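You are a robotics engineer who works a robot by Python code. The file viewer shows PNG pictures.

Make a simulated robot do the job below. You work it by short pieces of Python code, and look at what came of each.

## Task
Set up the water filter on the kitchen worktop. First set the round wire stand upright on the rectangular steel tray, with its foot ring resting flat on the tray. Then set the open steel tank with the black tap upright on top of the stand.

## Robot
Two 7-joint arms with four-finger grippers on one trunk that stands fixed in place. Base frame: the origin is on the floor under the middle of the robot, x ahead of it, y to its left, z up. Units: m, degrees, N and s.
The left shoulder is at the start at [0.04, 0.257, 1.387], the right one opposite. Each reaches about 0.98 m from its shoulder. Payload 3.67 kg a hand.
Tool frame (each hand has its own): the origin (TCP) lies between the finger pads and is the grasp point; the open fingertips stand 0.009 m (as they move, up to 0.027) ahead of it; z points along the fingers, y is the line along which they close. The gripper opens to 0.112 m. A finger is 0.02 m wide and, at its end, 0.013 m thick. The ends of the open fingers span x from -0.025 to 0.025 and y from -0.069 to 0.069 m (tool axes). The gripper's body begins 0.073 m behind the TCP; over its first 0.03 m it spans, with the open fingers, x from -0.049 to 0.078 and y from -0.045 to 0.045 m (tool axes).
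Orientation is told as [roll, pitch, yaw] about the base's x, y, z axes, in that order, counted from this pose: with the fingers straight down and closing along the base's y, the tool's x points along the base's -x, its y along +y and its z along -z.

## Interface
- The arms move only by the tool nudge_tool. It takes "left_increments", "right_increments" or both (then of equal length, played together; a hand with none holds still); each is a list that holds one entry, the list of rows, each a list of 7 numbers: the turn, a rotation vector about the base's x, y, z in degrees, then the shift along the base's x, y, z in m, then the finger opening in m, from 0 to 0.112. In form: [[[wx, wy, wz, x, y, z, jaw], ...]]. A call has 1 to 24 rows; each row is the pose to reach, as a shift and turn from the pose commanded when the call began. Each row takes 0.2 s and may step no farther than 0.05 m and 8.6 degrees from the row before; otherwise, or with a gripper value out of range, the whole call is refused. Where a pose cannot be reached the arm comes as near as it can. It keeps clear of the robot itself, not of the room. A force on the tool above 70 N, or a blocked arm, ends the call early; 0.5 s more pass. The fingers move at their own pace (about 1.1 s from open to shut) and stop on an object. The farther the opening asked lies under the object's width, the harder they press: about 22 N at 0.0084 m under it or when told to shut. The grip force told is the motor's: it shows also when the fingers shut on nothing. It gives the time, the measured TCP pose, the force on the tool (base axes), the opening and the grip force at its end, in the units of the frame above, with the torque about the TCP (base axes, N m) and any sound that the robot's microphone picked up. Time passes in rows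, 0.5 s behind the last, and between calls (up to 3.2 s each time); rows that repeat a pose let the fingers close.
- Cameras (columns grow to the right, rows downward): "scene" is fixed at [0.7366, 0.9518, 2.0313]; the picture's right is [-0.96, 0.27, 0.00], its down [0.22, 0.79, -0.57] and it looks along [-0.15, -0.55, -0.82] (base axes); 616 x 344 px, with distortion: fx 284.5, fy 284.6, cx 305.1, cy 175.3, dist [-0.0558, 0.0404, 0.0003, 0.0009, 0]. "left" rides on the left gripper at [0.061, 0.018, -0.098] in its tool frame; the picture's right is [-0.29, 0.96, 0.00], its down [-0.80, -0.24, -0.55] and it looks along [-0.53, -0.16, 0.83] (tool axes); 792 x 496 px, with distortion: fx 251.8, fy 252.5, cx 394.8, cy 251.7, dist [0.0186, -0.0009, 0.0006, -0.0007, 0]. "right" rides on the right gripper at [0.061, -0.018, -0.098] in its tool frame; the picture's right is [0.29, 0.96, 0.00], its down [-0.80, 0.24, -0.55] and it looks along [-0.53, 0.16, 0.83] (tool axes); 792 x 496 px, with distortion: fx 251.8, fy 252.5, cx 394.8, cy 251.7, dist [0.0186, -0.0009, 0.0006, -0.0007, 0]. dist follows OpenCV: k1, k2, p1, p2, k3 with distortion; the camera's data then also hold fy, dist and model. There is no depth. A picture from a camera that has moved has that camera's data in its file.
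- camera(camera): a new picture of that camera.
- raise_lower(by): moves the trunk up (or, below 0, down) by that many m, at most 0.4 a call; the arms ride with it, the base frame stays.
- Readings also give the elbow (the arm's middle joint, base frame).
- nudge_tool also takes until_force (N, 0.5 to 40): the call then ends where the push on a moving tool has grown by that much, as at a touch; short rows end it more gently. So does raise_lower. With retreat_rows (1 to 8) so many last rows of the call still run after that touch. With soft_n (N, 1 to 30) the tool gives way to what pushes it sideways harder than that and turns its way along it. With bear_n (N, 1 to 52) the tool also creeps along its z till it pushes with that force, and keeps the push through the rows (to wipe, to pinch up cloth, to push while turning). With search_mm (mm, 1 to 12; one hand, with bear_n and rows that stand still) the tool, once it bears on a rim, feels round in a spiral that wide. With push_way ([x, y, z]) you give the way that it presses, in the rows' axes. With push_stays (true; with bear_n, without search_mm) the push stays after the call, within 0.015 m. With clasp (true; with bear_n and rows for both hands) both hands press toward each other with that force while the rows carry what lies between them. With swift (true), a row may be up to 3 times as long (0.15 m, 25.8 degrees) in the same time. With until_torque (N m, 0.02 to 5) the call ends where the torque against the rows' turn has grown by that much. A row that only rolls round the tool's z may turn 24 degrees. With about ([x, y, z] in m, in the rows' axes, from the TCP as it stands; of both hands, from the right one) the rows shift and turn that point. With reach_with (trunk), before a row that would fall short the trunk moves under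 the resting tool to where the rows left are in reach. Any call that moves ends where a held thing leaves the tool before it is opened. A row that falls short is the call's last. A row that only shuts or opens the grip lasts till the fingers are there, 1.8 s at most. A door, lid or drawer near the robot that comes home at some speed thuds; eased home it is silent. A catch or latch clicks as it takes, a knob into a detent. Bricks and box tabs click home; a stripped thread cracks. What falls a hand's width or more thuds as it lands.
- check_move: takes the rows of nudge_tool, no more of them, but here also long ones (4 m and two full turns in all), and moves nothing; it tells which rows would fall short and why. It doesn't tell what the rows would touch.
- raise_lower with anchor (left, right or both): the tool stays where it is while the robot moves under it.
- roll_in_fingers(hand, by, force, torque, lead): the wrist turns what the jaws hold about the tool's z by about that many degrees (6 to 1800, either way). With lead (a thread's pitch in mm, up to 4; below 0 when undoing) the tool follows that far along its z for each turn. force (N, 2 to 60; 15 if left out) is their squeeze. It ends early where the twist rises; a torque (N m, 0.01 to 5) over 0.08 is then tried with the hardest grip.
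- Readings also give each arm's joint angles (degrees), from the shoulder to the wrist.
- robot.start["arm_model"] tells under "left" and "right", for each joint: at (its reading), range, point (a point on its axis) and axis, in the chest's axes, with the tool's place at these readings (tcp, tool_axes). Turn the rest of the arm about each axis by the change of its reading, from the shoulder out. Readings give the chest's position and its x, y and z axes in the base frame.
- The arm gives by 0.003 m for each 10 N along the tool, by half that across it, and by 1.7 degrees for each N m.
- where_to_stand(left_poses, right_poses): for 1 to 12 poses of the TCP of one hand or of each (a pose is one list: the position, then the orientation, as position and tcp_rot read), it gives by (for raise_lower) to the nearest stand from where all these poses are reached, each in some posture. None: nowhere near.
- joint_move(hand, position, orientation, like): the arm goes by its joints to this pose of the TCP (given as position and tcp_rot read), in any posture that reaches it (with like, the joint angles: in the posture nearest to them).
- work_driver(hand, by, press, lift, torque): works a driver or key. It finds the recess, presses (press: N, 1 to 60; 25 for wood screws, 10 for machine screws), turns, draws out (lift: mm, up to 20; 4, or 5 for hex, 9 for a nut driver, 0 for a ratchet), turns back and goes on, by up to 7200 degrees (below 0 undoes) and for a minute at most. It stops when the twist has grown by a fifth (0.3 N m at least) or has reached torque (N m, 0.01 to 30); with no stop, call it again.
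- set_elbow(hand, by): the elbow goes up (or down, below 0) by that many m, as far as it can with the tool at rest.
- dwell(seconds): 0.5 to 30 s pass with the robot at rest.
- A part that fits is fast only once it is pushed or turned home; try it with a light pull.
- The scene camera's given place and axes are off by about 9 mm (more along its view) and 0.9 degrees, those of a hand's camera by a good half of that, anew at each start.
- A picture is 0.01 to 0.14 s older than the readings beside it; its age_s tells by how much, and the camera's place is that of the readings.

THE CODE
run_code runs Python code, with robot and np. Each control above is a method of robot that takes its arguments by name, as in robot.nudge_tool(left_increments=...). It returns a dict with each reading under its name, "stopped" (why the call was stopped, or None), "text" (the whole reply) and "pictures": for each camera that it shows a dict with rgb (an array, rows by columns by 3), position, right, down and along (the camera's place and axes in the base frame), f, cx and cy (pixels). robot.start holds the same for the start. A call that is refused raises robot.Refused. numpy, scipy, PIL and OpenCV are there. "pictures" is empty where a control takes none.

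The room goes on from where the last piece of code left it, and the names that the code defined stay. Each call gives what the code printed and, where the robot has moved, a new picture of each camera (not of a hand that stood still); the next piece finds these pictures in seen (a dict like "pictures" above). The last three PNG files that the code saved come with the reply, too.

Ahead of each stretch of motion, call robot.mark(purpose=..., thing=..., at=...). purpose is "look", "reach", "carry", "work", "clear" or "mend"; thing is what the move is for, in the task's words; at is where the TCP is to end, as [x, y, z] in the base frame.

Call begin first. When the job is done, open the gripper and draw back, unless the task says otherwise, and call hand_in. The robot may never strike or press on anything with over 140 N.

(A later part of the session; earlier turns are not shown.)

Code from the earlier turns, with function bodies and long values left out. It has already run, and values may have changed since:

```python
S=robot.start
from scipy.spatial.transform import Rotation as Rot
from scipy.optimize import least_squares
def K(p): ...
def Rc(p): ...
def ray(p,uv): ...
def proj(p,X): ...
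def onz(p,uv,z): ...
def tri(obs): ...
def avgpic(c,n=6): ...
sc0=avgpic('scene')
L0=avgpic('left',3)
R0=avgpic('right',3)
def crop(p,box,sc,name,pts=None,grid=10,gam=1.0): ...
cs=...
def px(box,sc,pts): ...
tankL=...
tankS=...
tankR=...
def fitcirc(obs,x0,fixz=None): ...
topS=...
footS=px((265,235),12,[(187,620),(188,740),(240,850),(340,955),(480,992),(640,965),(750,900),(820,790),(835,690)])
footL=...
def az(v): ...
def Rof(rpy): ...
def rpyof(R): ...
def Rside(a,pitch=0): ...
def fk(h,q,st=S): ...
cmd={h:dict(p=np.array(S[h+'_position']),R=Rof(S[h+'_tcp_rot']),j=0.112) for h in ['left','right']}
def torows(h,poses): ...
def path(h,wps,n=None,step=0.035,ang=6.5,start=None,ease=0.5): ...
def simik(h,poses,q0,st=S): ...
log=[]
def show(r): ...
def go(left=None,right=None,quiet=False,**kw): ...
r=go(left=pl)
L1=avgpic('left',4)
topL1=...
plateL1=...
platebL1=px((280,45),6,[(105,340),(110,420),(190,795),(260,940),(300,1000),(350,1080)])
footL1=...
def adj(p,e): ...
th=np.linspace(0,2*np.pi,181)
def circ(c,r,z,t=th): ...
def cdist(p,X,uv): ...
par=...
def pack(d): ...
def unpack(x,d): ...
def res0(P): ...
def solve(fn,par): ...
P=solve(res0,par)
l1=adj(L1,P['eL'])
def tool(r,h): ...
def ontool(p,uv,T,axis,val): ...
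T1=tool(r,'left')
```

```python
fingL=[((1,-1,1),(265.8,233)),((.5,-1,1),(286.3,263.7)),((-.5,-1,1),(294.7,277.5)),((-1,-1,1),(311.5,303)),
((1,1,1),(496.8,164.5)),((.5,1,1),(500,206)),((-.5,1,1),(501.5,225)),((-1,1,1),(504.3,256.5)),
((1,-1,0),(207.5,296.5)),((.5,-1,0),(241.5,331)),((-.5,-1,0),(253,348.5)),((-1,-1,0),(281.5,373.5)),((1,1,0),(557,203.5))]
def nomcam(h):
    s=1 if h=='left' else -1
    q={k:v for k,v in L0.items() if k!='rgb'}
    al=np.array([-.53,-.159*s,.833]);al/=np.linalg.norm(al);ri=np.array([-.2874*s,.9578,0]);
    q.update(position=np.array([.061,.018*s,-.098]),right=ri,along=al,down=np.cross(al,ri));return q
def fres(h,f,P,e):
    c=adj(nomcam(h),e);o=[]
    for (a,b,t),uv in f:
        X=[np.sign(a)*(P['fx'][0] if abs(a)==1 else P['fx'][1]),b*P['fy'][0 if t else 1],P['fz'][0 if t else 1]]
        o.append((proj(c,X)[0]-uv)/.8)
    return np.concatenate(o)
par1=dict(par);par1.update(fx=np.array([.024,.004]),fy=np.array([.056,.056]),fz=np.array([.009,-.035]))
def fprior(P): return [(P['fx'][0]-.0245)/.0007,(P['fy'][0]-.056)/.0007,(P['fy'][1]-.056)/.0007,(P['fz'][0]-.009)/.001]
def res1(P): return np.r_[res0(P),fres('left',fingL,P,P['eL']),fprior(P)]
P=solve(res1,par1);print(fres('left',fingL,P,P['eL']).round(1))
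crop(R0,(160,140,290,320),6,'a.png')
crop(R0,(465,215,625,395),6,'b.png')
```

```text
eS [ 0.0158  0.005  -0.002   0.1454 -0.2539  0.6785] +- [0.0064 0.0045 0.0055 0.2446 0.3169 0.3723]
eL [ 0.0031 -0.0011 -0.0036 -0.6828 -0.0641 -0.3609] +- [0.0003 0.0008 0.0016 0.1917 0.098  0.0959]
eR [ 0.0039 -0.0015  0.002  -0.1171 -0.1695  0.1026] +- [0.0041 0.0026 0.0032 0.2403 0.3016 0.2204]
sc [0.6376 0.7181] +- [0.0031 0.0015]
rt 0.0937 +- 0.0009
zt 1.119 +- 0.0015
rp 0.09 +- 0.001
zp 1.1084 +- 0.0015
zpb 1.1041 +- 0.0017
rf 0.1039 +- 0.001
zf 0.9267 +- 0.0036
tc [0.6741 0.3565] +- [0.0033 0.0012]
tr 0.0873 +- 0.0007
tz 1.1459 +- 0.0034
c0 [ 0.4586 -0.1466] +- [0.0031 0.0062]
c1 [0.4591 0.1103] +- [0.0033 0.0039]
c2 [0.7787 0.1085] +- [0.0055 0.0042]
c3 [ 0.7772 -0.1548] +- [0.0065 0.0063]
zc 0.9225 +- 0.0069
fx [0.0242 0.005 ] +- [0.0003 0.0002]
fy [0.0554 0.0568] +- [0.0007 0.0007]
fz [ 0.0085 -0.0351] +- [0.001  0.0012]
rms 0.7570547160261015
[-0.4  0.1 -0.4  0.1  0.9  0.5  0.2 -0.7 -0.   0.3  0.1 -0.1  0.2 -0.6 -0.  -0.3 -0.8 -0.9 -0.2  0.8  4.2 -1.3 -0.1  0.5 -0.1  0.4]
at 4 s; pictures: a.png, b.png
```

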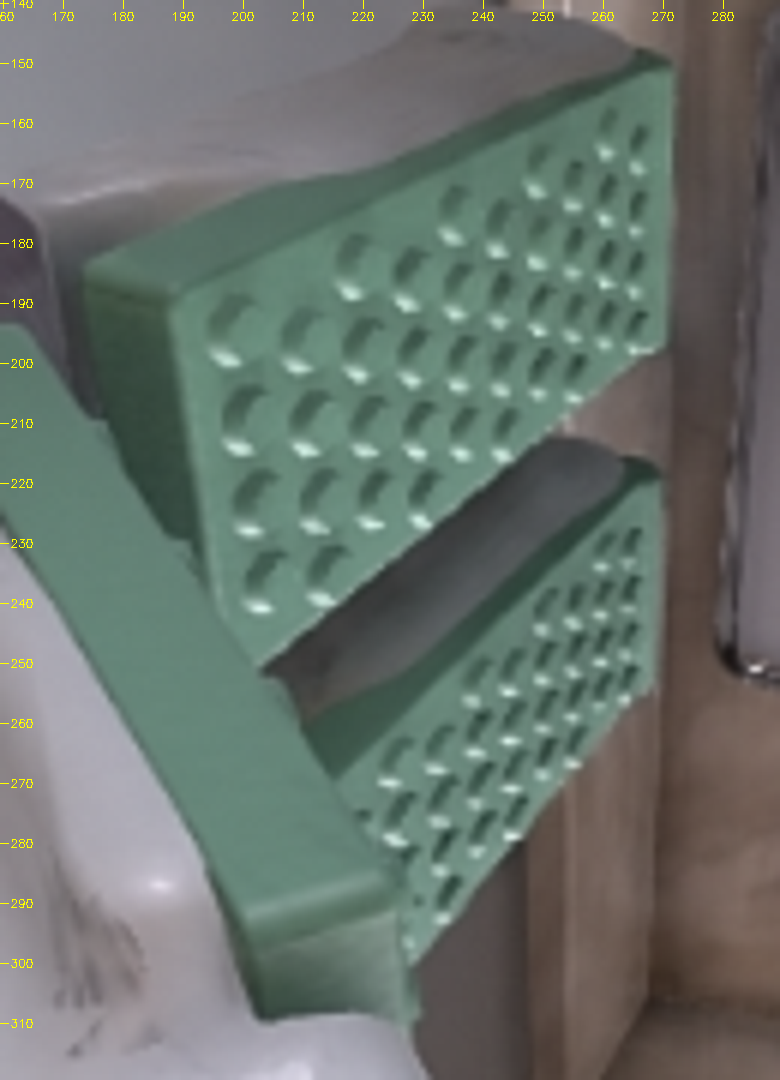

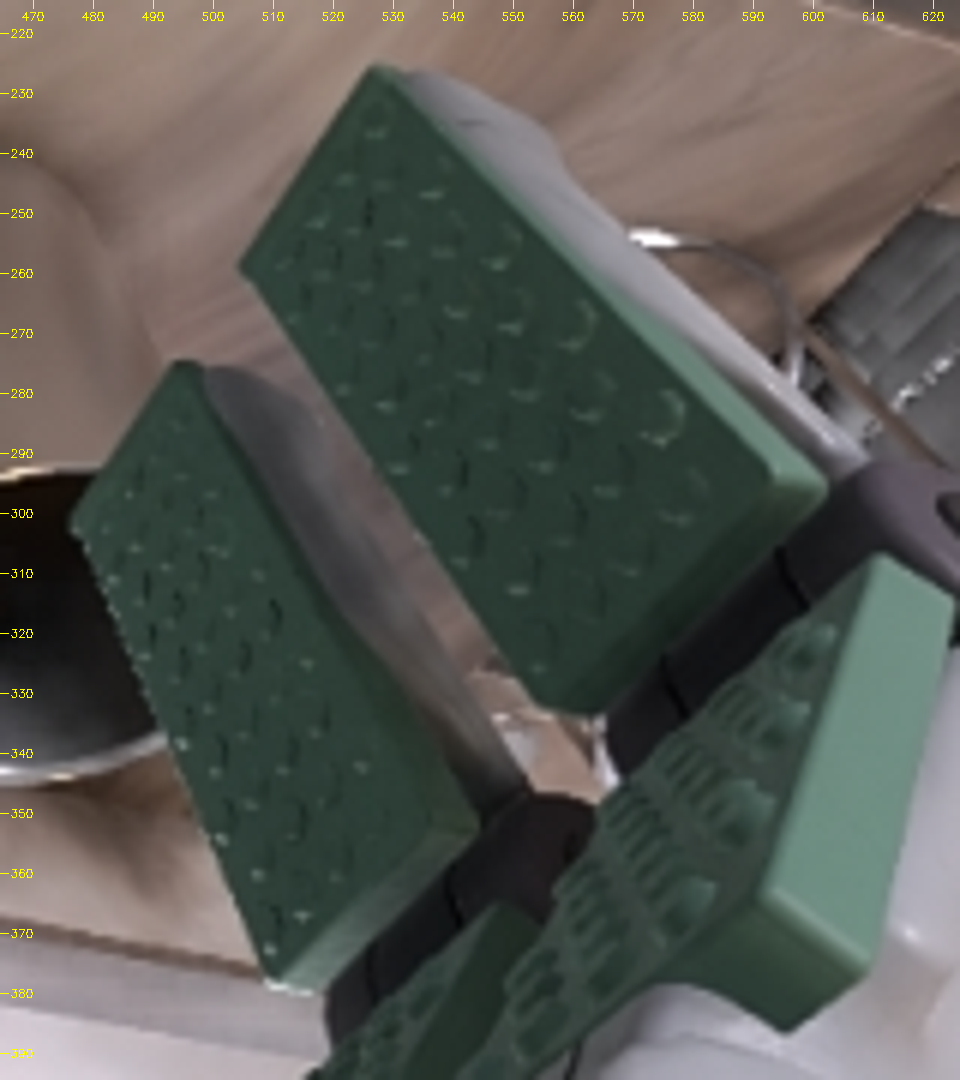

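```python
fingL=[f for f in fingL if f[0]!=(-.5,-1,0)]
fingR=[((1,-1,1),(271.3,150.5)),((.5,-1,1),(270.5,197.3)),((-.5,-1,1),(269.3,219)),((-1,-1,1),(268.5,254.3)),((1,-1,0),(188.5,189)),
((1,1,1),(526.8,225)),((.5,1,1),(504,258.5)),((-.5,1,1),(493.5,274.5)),((-1,1,1),(475.7,302)),((1,1,0),(593,294)),((.5,1,0),(553.5,331.5)),((-.5,1,0),(537,351.5)),((-1,1,0),(508.8,378.3))]
def res1(P): return np.r_[res0(P),fres('left',fingL,P,P['eL']),fres('right',fingR,P,P['eR']),fprior(P)]
P=solve(res1,par1)
def U(a): return np.array([np.cos(np.radians(a)),np.sin(np.radians(a))])
cmd['left']['p']=np.array(r['left_position'])
ag=12; zg=(P['zt']+.0025+P['zpb'])/2
g=np.r_[P['sc']-U(ag)*0.085,zg];print(g)
assert np.linalg.norm(g-[0.555,0.70,1.112])<0.008
pl=path('left',[(np.r_[P['sc']-U(ag+4)*0.145,zg+.008],Rside(ag+4,2),0.085),(g,Rside(ag),0.06)],step=0.028)
for p,R,j in pl: print(p,round(j,3))
robot.mark(purpose='reach',thing='round wire stand',at=g.tolist())
r=go(left=pl)
```

```text
eS [ 0.0115  0.0052 -0.0054  0.1988 -0.2943  0.7484] +- [0.0062 0.0046 0.0054 0.2485 0.3035 0.3692]
eL [ 0.003  -0.0018 -0.0027 -0.4613 -0.0877 -0.3776] +- [0.0003 0.0007 0.0015 0.1578 0.0942 0.0929]
eR [-0.     -0.0006  0.007  -0.0593 -0.2571 -0.015 ] +- [0.0005 0.0007 0.0015 0.1581 0.2095 0.1056]
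sc [0.641  0.7189] +- [0.0027 0.0014]
rt 0.0942 +- 0.0008
zt 1.1175 +- 0.0013
rp 0.0907 +- 0.0009
zp 1.1069 +- 0.0014
zpb 1.1026 +- 0.0015
rf 0.1047 +- 0.001
zf 0.9236 +- 0.0032
tc [0.6782 0.3555] +- [0.0023 0.0009]
tr 0.088 +- 0.0005
tz 1.1432 +- 0.0025
c0 [ 0.462  -0.1475] +- [0.0025 0.0039]
c1 [0.462  0.1089] +- [0.0028 0.0031]
c2 [0.7825 0.1071] +- [0.0044 0.0034]
c3 [ 0.7804 -0.1555] +- [0.0049 0.0043]
zc 0.9207 +- 0.0053
fx [0.0243 0.0051] +- [0.0003 0.0002]
fy [0.055  0.0566] +- [0.0007 0.0007]
fz [ 0.0088 -0.0344] +- [0.0009 0.001 ]
rms 0.7036087434464119
[0.5578 0.7012 1.1113]
[0.4941 0.6059 1.1805] 0.109
[0.4946 0.6256 1.1617] 0.104
[0.4961 0.6473 1.1419] 0.098
[0.4985 0.6655 1.1273] 0.091
[0.502  0.6799 1.1189] 0.084
[0.5198 0.6914 1.114 ] 0.073
[0.5445 0.6985 1.1116] 0.064
[0.5578 0.7012 1.1113] 0.06
stopped: None
time_s: 6.5
left_position: [0.5609, 0.7003, 1.1112]
left_tcp_rot: [89.9, 0.0, -78.0]
left_force: [0.7, 0.1, 0.0]
left_ft_torque: [0.05, -0.01, -0.02]
left_width: 0.0602
left_gripper_force: 0.1
left_joint angles: [12.6, 95.0, -57.4, 92.6, -71.9, -45.7, 80.0]
left_elbow: [0.0561, 0.6104, 1.3925]
right_position: [0.3463, 0.0648, 1.455]
right_tcp_rot: [0.0, 0.1, 0.0]
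right_force: [0.1, -0.1, 0.0]
right_ft_torque: [-0.02, -0.02, -0.01]
right_width: 0.1116
right_gripper_force: 0.0
right_joint angles: [136.8, 17.8, -92.7, 101.7, -44.1, 92.5, -96.0]
right_elbow: [0.2755, -0.3307, 1.6397]
left joints allow a turn about the tool's z of: [250.0, -90.0]
trunk travel left (down, up): [-0.508, 0.006]
chest position: [0.0055, 0.0038, 1.3862]
chest axes: [[1.0, 0.0001, -0.0034], [-0.0001, 1.0, -0.0027], [0.0034, 0.0027, 1.0]]
at 6 s; pictures: scene, left
```

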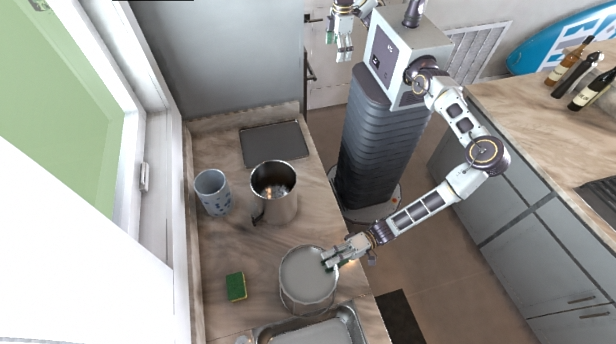

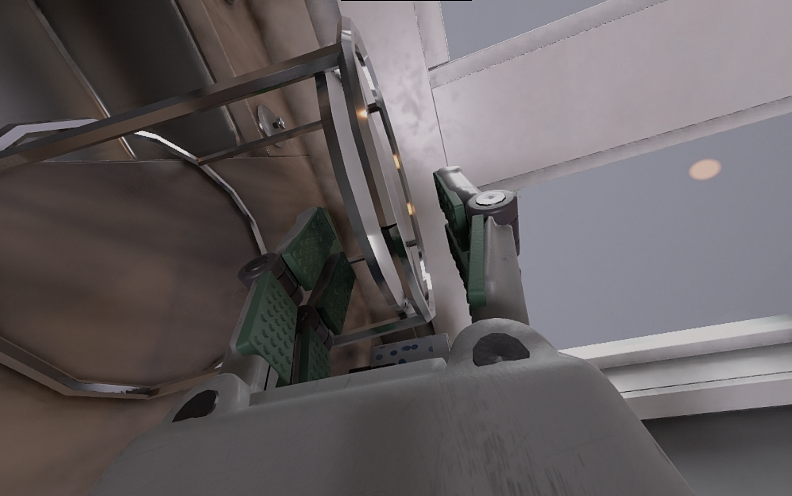

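```python
L2=avgpic('left',4);l2=adj(L2,P['eL']);T2=tool(r,'left')
crop(L2,(260,5,520,360),4,'a.png',grid=20,gam=.7,pts=np.r_[proj(l2,circ(P['sc'],P['rt'],P['zt'])),proj(l2,circ(P['sc'],P['rp'],P['zpb'])),proj(l2,circ(P['sc'],P['rp'],P['zp']))])
crop(L2,(0,0,792,496),2,'b.png',grid=50,gam=.7,pts=np.r_[proj(l2,circ(P['sc'],P['rf'],P['zf']))])
print((L2['position']-T2[0])@T2[1],fk('left',r['left_joint angles'],r)[0],T2[0])
print((L1['position']-T1[0])@T1[1],fk('left',log[0]['left_joint angles'],log[0])[0],T1[0])
T0=tool(S,'left');print((L0['position']-T0[0])@T0[1],(S['pictures']['left']['position']-T0[0])@T0[1])
```

```text
[ 0.0621  0.0171 -0.0982] [0.5576 0.7002 1.114 ] [0.5609 0.7003 1.1112]
[ 0.0611  0.018  -0.097 ] [0.4907 0.5935 1.1939] [0.494  0.5953 1.1908]
[ 0.0592  0.0186 -0.0963] [ 0.0592  0.0186 -0.0963]
at 6 s; pictures: a.png, b.png
```

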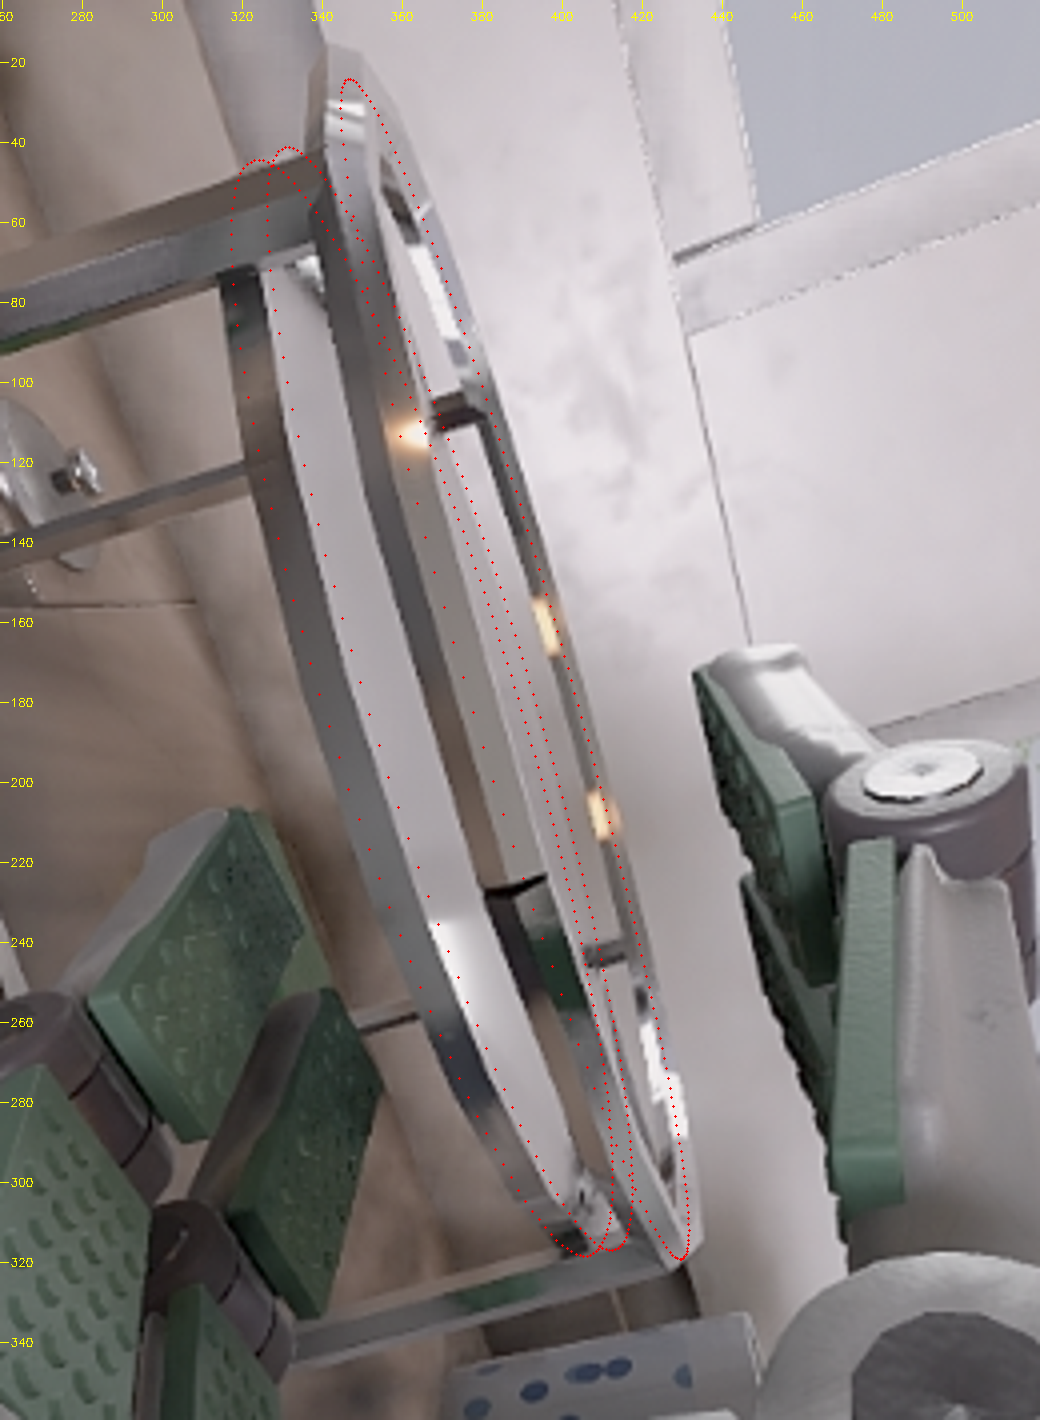

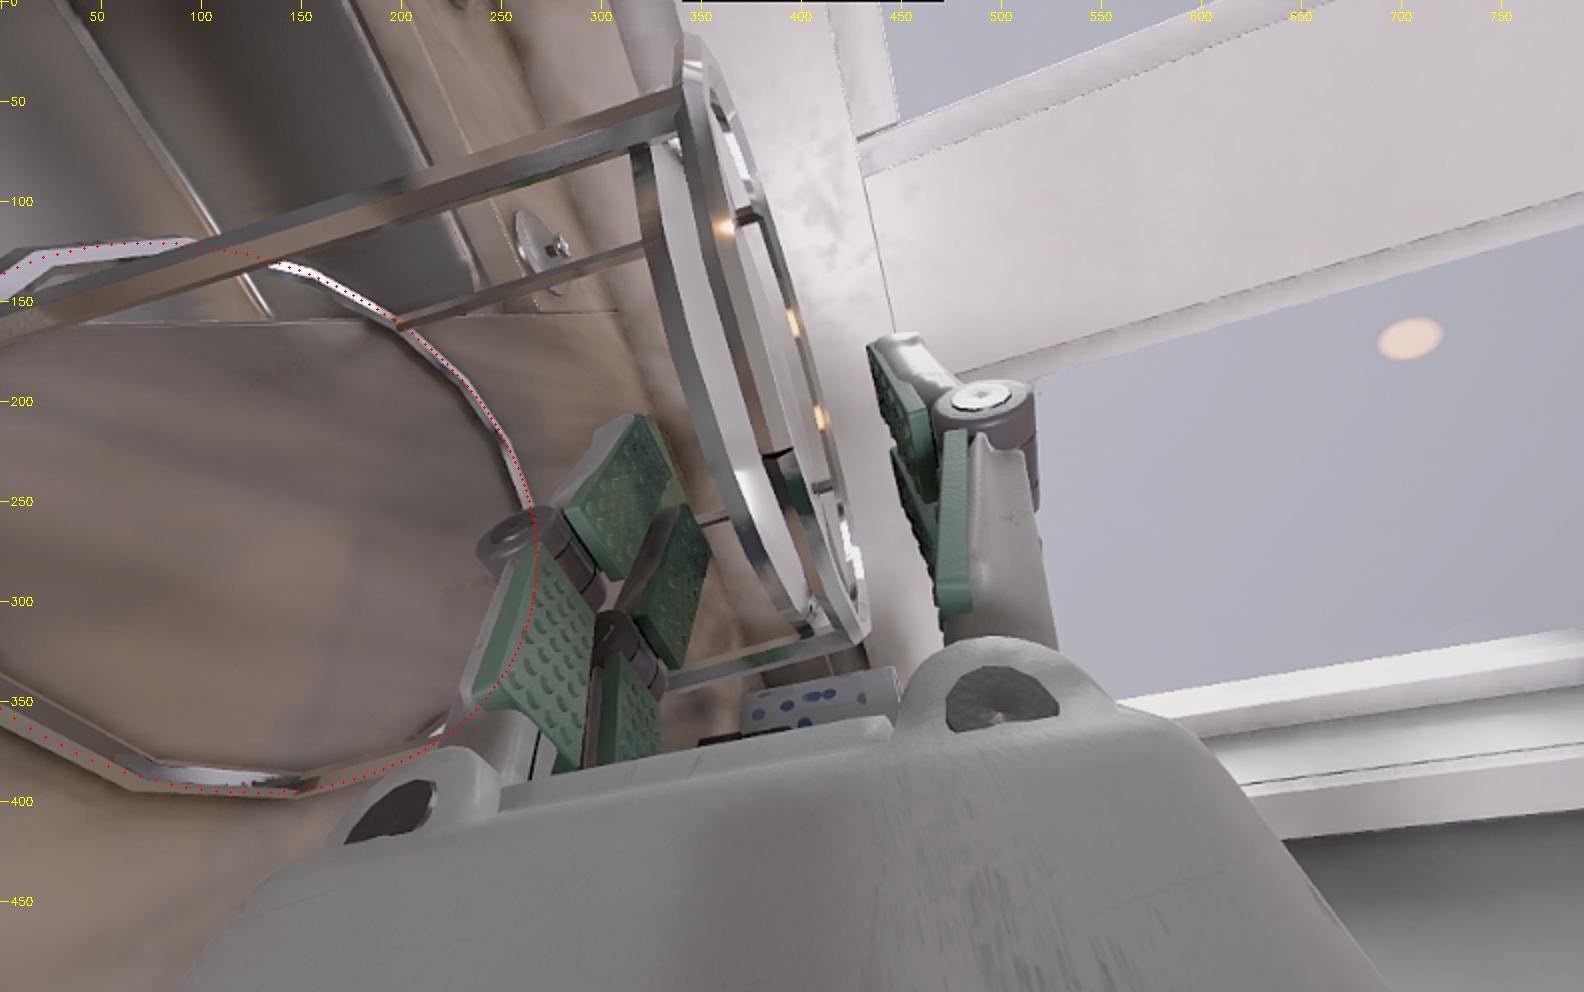

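```python
c=cmd['left']
r=go(left=[(c['p'],c['R'],0.0)])
```

```text
stopped: None
time_s: 7.4
left_position: [0.5608, 0.7004, 1.1114]
left_tcp_rot: [88.8, -0.1, -77.9]
left_force: [0.0, -1.2, 2.7]
left_mean force: [0.11, 0.2, 0.32]
left_ft_torque: [-0.1, 0.81, 0.04]
left_width: 0.0182
left_gripper_force: 22.1
left_joint angles: [12.7, 95.6, -57.3, 93.1, -71.3, -44.5, 79.9]
left_elbow: [0.0534, 0.6089, 1.3969]
right_position: [0.3466, 0.065, 1.4549]
right_tcp_rot: [0.0, 0.1, 0.0]
right_force: [0.2, -0.4, -0.2]
right_mean force: [-0.21, -0.18, 0.1]
right_ft_torque: [-0.02, 0.0, -0.03]
right_width: 0.1116
right_gripper_force: 0.0
right_joint angles: [136.8, 17.7, -92.7, 101.7, -44.1, 92.5, -96.0]
right_elbow: [0.2755, -0.3307, 1.6397]
left joints allow a turn about the tool's z of: [250.0, -90.0]
trunk travel left (down, up): [-0.508, 0.006]
chest position: [0.0055, 0.0037, 1.3862]
chest axes: [[1.0, -0.0001, -0.0034], [0.0001, 1.0, -0.0026], [0.0034, 0.0026, 1.0]]
at 7 s; pictures: scene, left
```

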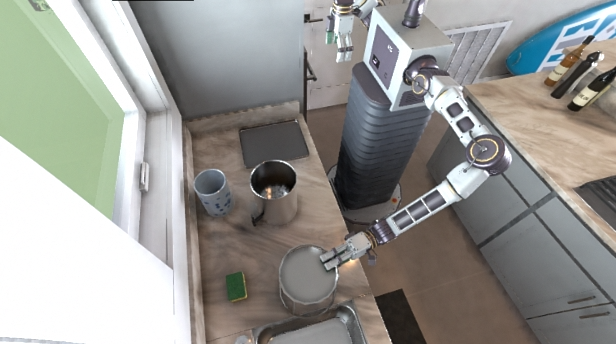

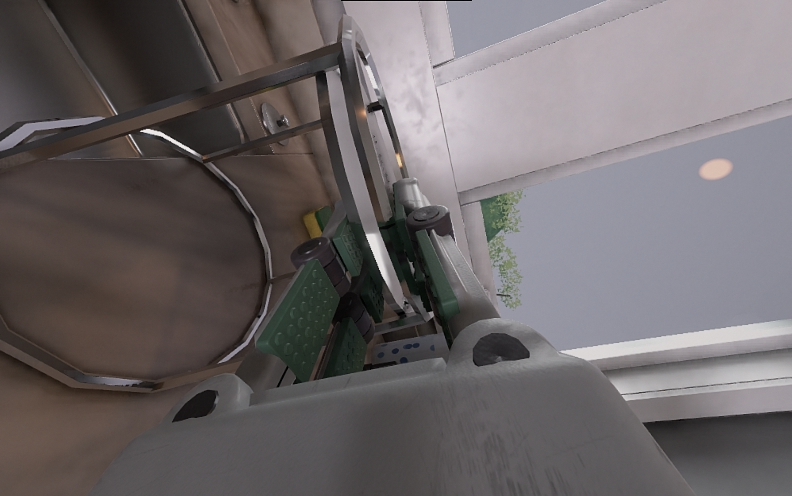

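```python
robot.mark(purpose='carry',thing='round wire stand',at=[0.545,0.0,1.11])
c=cmd['left']
pl=[(c['p']+[0,dy,dz],c['R'],0.0) for dy,dz in [(0,.005),(0,.017),(0,.036),(-.002,.058),(-.005,.076),(-.007,.085)]]
r=go(left=pl)
L3=avgpic('left',3);l3=adj(L3,P['eL']);T3=tool(r,'left')
def moved(X,Ta,Tb): return (X-Ta[0])@Ta[1]@Tb[1].T+Tb[0]
def camT(p): return (p['position'],Rc(p).T)
X=np.r_[circ(P['sc'],P['rt'],P['zt']),circ(P['sc'],P['rf'],P['zf'])]
crop(L3,(0,0,560,440),3,'b.png',grid=50,gam=.7,pts=proj(l2,X))
```

```text
stopped: None
time_s: 9.1
left_position: [0.5602, 0.6955, 1.1935]
left_tcp_rot: [89.3, -0.1, -77.9]
left_force: [0.2, -0.4, -7.3]
left_ft_torque: [-0.13, 0.57, -0.01]
left_width: 0.0182
left_gripper_force: 21.8
left_joint angles: [15.2, 106.3, -56.0, 101.9, -64.7, -42.2, 79.0]
left_elbow: [0.0379, 0.5987, 1.4607]
right_position: [0.3466, 0.0652, 1.4548]
right_tcp_rot: [-0.1, 0.1, 0.0]
right_force: [-0.9, 0.3, 0.4]
right_ft_torque: [0.0, -0.01, -0.02]
right_width: 0.1116
right_gripper_force: 0.1
right_joint angles: [136.9, 17.8, -92.6, 101.8, -44.0, 92.5, -96.0]
right_elbow: [0.2755, -0.3307, 1.6397]
left joints allow a turn about the tool's z of: [280.0, -90.0]
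trunk travel left (down, up): [-0.508, 0.006]
chest position: [0.0053, 0.0045, 1.3864]
chest axes: [[1.0, 0.0, -0.0038], [0.0, 1.0, -0.0031], [0.0038, 0.0031, 1.0]]
at 9 s; pictures: scene, left, b.png
```

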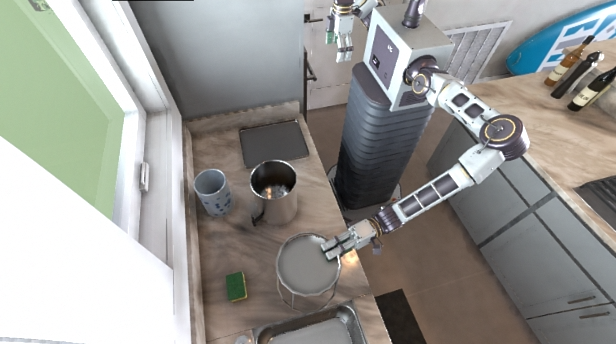

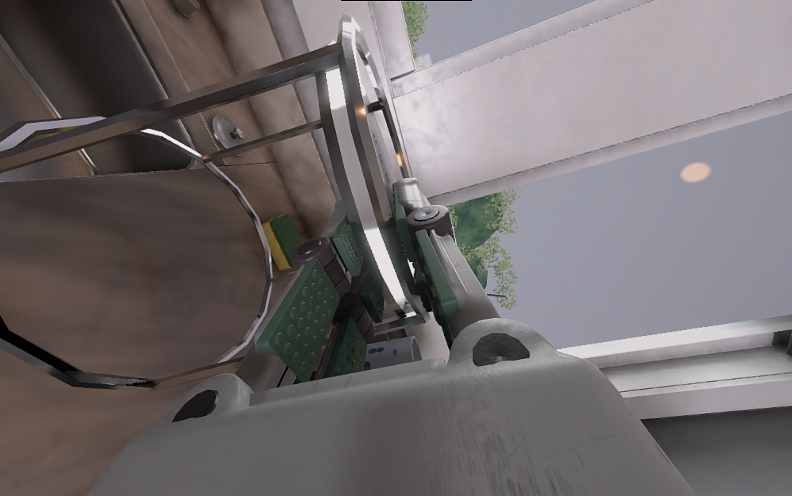

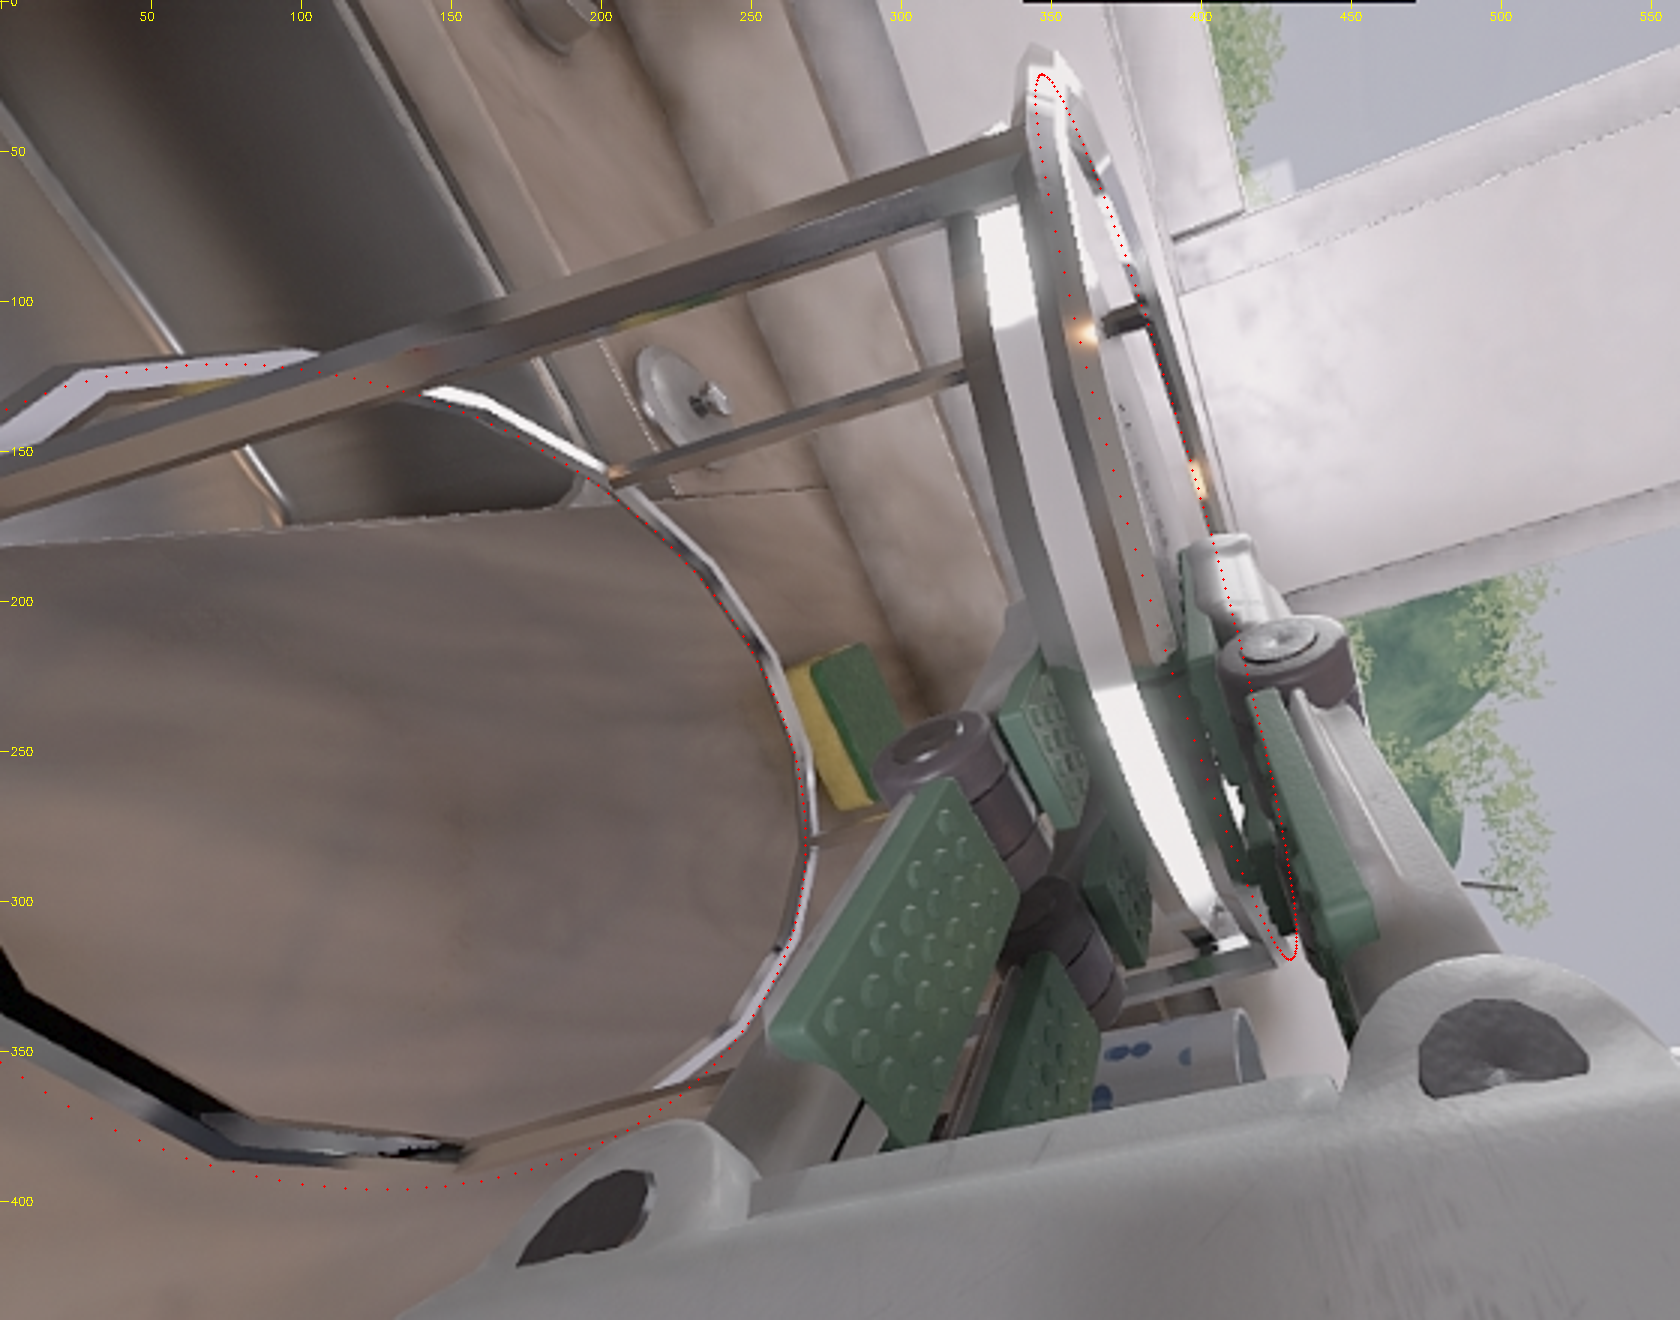

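```python
vaz=np.array([113.5,91,68.5,46,23.5,1,-21.5,-44,-66.5,-89,-134,-156.5,-179])
v3=px((0,0),3,[(80,385),(300,358),(480,400),(615,480),(710,565),(775,665),(803,760),(808,850),(790,945),(740,1030),(465,1152),(215,1137),(10,1000)])
Hs=P['zt']-P['zf'];Rv=P['rf']/0.99
def standpts(x,azs,rad,z): # x: top-ring centre + rotvec(deg)
    return x[:3]+Rot.from_rotvec(x[3:6],degrees=True).apply(circ([0,0],rad,z,np.radians(azs)))
top3=px((0,0),3,[(1150,320),(1197,478),(1088,333),(1155,650),(1042,70),(1285,960)])
x0=np.r_[moved(np.r_[P['sc'],P['zt']],camT(l2),camT(l3)),0,0,0]
def rs(x): return np.r_[(proj(l3,standpts(x,vaz,Rv,-Hs))-v3).ravel()/2,cdist(l3,standpts(x,np.degrees(th),P['rt'],0),top3),(x[:3]-x0[:3])/.002]
s=least_squares(rs,x0);print(x0,s.x,s.fun.round(1))
v2=px((0,0),2,[(40,260),(310,270),(400,325),(465,383),(510,450),(298,790),(130,775)]);va2=np.array([113.5,68.5,46,23.5,1,-134,-156.5])
x02=np.r_[P['sc'],P['zt'],0,0,0]
s2=least_squares(lambda x:np.r_[(proj(l2,standpts(x,va2,Rv,-Hs))-v2).ravel()/2,(x[:3]-x02[:3])/.001],x02);print(s2.x,s2.fun.round(1))
r0=adj(R0,P['eR']);l0=adj(L0,P['eL']);s0=adj(sc0,P['eS'])
for z in (.921,.93):
    C=onz(r0,[cs[k][0][1] for k in cs],z);print(z,C[:,:2].ravel(),C.mean(0))
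    C=onz(s0,[cs[k][-1][1] for k in cs],z);print(z,C[:,:2].ravel(),C.mean(0))
def sp(cx,cy,z,a): return (np.r_[np.array([cx,cy])-U(a)*0.085,z],Rside(a),0.0)
wps=[sp(.635,.66,1.31,6),sp(.62,.54,1.375,-4),sp(.61,.35,1.38,-16),sp(.612,.15,1.365,-26),sp(.618,.02,1.28,-28),sp(.62,-.02,1.16,-28)]
plc=path('left',wps,n=24);print(max(np.linalg.norm(plc[i+1][0]-plc[i][0]) for i in range(23)))
for (q,pts,e),(p,R,j) in zip(simik('left',plc,r['left_joint angles']),plc):
    cc=p+R[:,2]*.085
    print(q.round(0),pts[3].round(2),pts[5].round(2),round(e,2),'gap xy %.3f z %.3f'%(np.linalg.norm(cc[:2]-P['tc'])-.088-.108,p[2]-.192-P['tz']),'to right %.2f'%np.linalg.norm(pts[5]-[.346,.134,1.446]))
print(robot.check_move(left_increments=[torows('left',plc)])['text'])
```

```text
[0.6407 0.7116 1.1999 0.     0.     0.    ] [ 0.6427  0.7121  1.2004  0.1089 -0.3732 -0.7758] [ 0.6 -1.9  0.2 -0.7  0.4  0.2  0.3 -0.3  0.2  0.2 -0.5 -1.   0.5 -1.2  1.  -0.4  0.5 -0.5 -0.5  0.7  0.4  2.2  3.4  1.1 -4.3  0.5 -1.5 -1.6 -3.8
  1.7  2.1  2.3  1.   0.2  0.3]
[ 0.641   0.7192  1.1165  0.0903 -0.1782 -1.5007] [-0.6 -1.7  0.6  0.9  1.   0.1  0.6  0.4 -0.3 -0.9 -0.4  0.4  1.   0.8  0.   0.3 -1.1]
0.921 [ 0.4623 -0.1465  0.4593  0.1062  0.7803  0.1089  0.7811 -0.1555] [ 0.6208 -0.0217  0.921 ]
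0.921 [ 0.4605 -0.1513  0.4645  0.1146  0.7835  0.1104  0.7783 -0.1554] [ 0.6217 -0.0204  0.921 ]
0.93 [ 0.4598 -0.1437  0.4569  0.1054  0.7733  0.108   0.774  -0.1526] [ 0.616  -0.0207  0.93  ]
0.93 [ 0.4626 -0.1423  0.4666  0.1215  0.783   0.1173  0.7779 -0.1463] [ 0.6225 -0.0125  0.93  ]
0.04323362428202247
[ 16. 108. -56. 102. -66. -41.  81.] [0.04 0.6  1.47] [0.34 0.65 1.21] 0.0 gap xy 0.159 z -0.121 to right 0.56
[ 17. 112. -55. 105. -66. -40.  83.] [0.03 0.59 1.49] [0.34 0.65 1.25] 0.0 gap xy 0.148 z -0.088 to right 0.55
[ 19. 117. -54. 109. -67. -38.  86.] [0.01 0.58 1.52] [0.33 0.64 1.28] 0.0 gap xy 0.130 z -0.052 to right 0.53
[ 20. 121. -54. 112. -68. -36.  88.] [0.   0.57 1.54] [0.33 0.63 1.31] 0.0 gap xy 0.109 z -0.022 to right 0.51
[ 22. 124. -53. 116. -70. -35.  91.] [-0.01  0.56  1.56] [0.32 0.61 1.34] 0.0 gap xy 0.077 z 0.005 to right 0.49
[ 24. 128. -52. 120. -71. -33.  93.] [-0.02  0.55  1.57] [0.32 0.59 1.36] 0.0 gap xy 0.038 z 0.028 to right 0.46
[ 26. 130. -50. 124. -71. -33.  93.] [-0.03  0.54  1.58] [0.31 0.56 1.37] 0.0 gap xy -0.001 z 0.040 to right 0.44
[ 26. 130. -49. 128. -69. -33.  91.] [-0.03  0.54  1.58] [0.31 0.54 1.38] 0.0 gap xy -0.039 z 0.042 to right 0.41
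[ 25. 130. -46. 131. -67. -33.  88.] [-0.03  0.54  1.59] [0.31 0.51 1.38] 0.01 gap xy -0.077 z 0.043 to right 0.38
[ 24. 130. -43. 135. -63. -33.  85.] [-0.02  0.54  1.59] [0.31 0.48 1.38] 0.01 gap xy -0.109 z 0.044 to right 0.35
[ 22. 130. -39. 138. -59. -33.  81.] [-0.01  0.54  1.59] [0.31 0.45 1.38] 0.01 gap xy -0.127 z 0.045 to right 0.32
[ 18. 129. -33. 140. -54. -35.  76.] [0.   0.54 1.59] [0.32 0.42 1.38] 0.01 gap xy -0.121 z 0.045 to right 0.29
[ 13. 128. -26. 142. -48. -36.  71.] [0.02 0.54 1.59] [0.32 0.38 1.38] 0.01 gap xy -0.095 z 0.043 to right 0.26
[  5. 128. -17. 143. -42. -39.  66.] [0.05 0.54 1.6 ] [0.33 0.35 1.37] 0.01 gap xy -0.060 z 0.040 to right 0.23
[ -3. 129.  -8. 144. -37. -42.  63.] [0.08 0.53 1.6 ] [0.33 0.32 1.37] 0.01 gap xy -0.022 z 0.036 to right 0.20
[-11. 132.   1. 144. -34. -46.  62.] [0.12 0.52 1.61] [0.34 0.29 1.37] 0.01 gap xy 0.015 z 0.031 to right 0.17
[-20. 137.  10. 143. -29. -52.  60.] [0.16 0.49 1.62] [0.34 0.25 1.36] 0.01 gap xy 0.051 z 0.020 to right 0.15
[-29. 142.  18. 142. -25. -58.  59.] [0.2  0.46 1.62] [0.34 0.22 1.33] 0.01 gap xy 0.088 z -0.000 to right 0.14
[-38. 147.  24. 140. -22. -64.  57.] [0.25 0.44 1.61] [0.35 0.19 1.31] 0.01 gap xy 0.121 z -0.027 to right 0.15
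[-48. 147.  30. 137. -23. -67.  52.] [0.28 0.43 1.57] [0.35 0.16 1.28] 0.01 gap xy 0.145 z -0.055 to right 0.17
[-57. 147.  34. 134. -25. -70.  48.] [0.31 0.43 1.53] [0.35 0.15 1.25] 0.0 gap xy 0.161 z -0.087 to right 0.20
[-66. 147.  38. 131. -28. -70.  45.] [0.33 0.43 1.49] [0.35 0.14 1.22] 1.92 gap xy 0.175 z -0.124 to right 0.23
[-66. 147.  35. 130. -30. -65.  47.] [0.33 0.43 1.49] [0.36 0.15 1.2 ] 11.24 gap xy 0.182 z -0.158 to right 0.24
[-66. 147.  34. 129. -31. -63.  48.] [0.33 0.43 1.49] [0.36 0.15 1.2 ] 16.05 gap xy 0.184 z -0.175 to right 0.25
every row is in reach
at 9 s; pictures: scene
```

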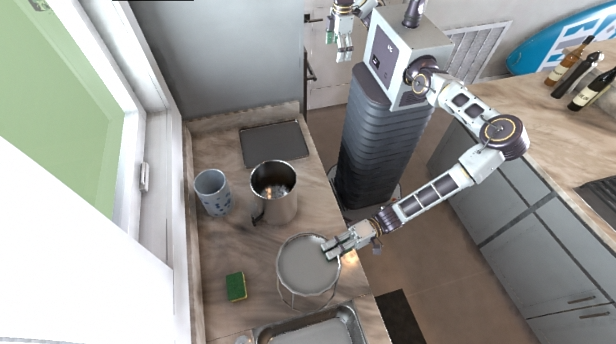

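```python
wps=[sp(.648,.66,1.31,6),sp(.665,.54,1.378,-3),sp(.675,.35,1.385,-14),sp(.66,.15,1.37,-22),sp(.632,.02,1.28,-24),sp(.618,-.02,1.15,-24)]
plc=path('left',wps,n=24);print(max(np.linalg.norm(plc[i+1][0]-plc[i][0]) for i in range(23)))
t=robot.check_move(left_increments=[torows('left',plc)])['text'];print(t)
assert t=='every row is in reach'
robot.mark(purpose='carry',thing='round wire stand',at=[float(plc[-1][0][0]),float(plc[-1][0][1]),1.113])
r=go(left=plc)
L4=avgpic('left',3);R4=avgpic('right',3);sc4=avgpic('scene',4);T4=tool(r,'left')
crop(R4,(250,120,430,330),6,'a.png')
crop(sc4,(215,60,335,185),8,'b.png')
```

```text
0.04426794832646495
every row is in reach
stopped: None
time_s: 17.3
left_position: [0.5425, 0.0145, 1.151]
left_tcp_rot: [89.9, 0.2, -113.9]
left_force: [0.0, 0.7, -6.4]
left_ft_torque: [0.14, 0.44, -0.02]
left_width: 0.0106
left_gripper_force: 20.2
left_joint angles: [15.4, 37.5, -54.0, 125.2, -42.9, -40.1, -16.5]
left_elbow: [0.1361, 0.4491, 1.1102]
right_position: [0.3467, 0.0646, 1.4548]
right_tcp_rot: [0.0, 0.1, 0.0]
right_force: [-0.2, -0.1, -0.5]
right_ft_torque: [0.03, 0.0, 0.0]
right_width: 0.1116
right_gripper_force: 0.0
right_joint angles: [136.9, 17.3, -92.6, 101.4, -44.0, 92.5, -95.9]
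right_elbow: [0.2776, -0.3302, 1.6403]
left joints allow a turn about the tool's z of: [220.0, -190.0]
trunk travel left (down, up): [-0.508, 0.006]
chest position: [0.0052, 0.0015, 1.3857]
chest axes: [[1.0, 0.0, -0.0041], [0.0, 1.0, -0.0007], [0.0041, 0.0007, 1.0]]
at 17 s; pictures: scene, left, a.png, b.png
```

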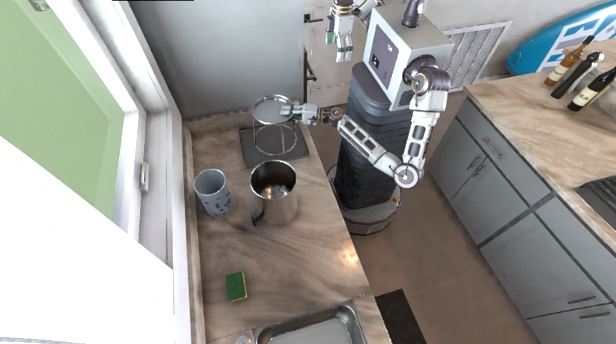

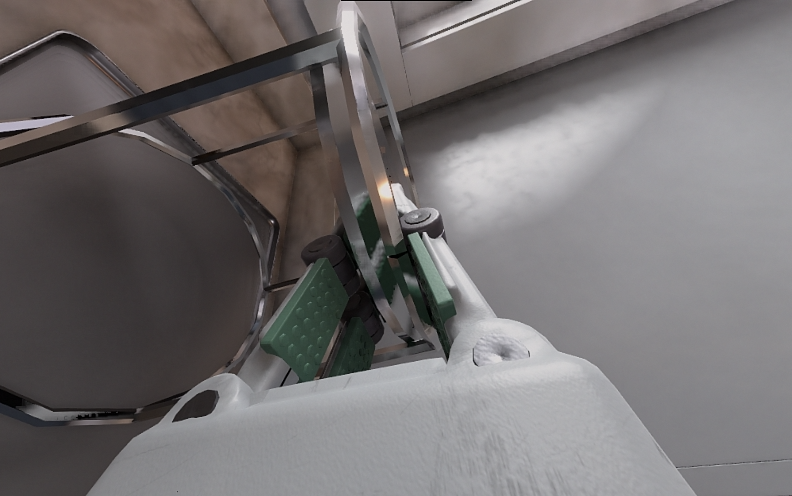

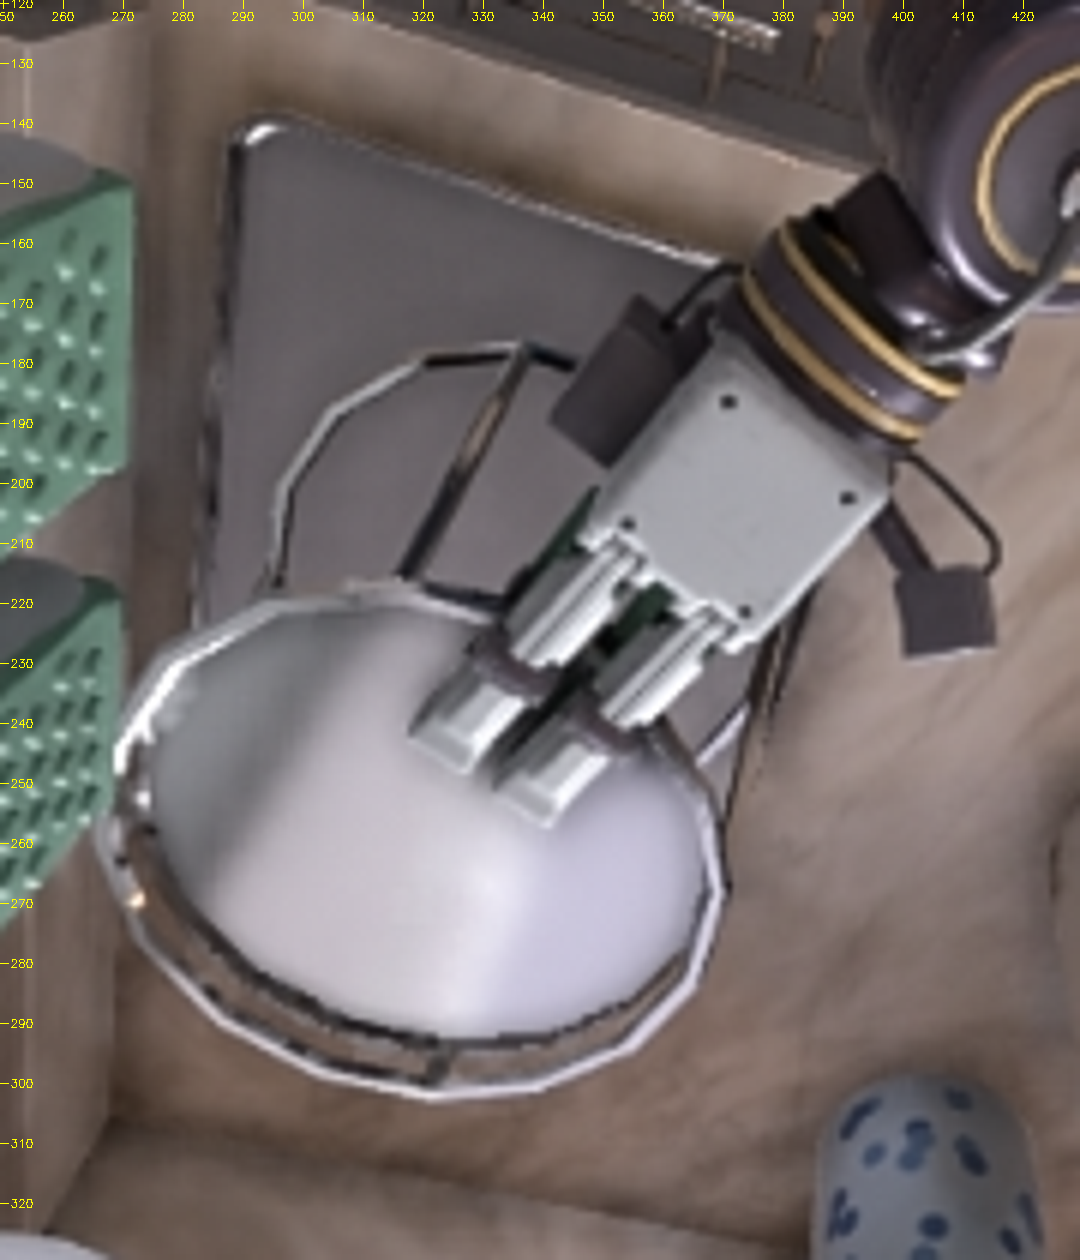

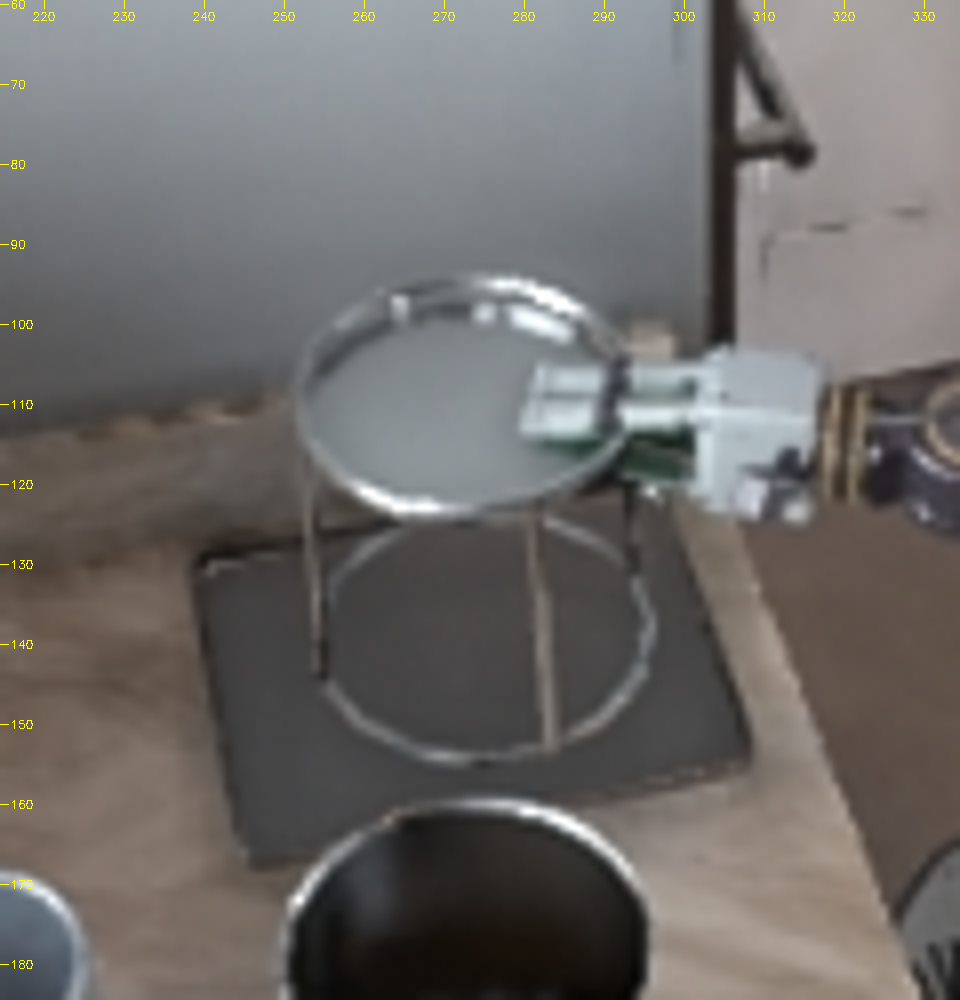

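```python
crop(L4,(0,0,480,450),3,'a.png',grid=50,gam=.65)
crop(L4,(290,160,470,380),6,'b.png',grid=20,gam=.65)
```

```text
at 17 s; pictures: a.png, b.png
```

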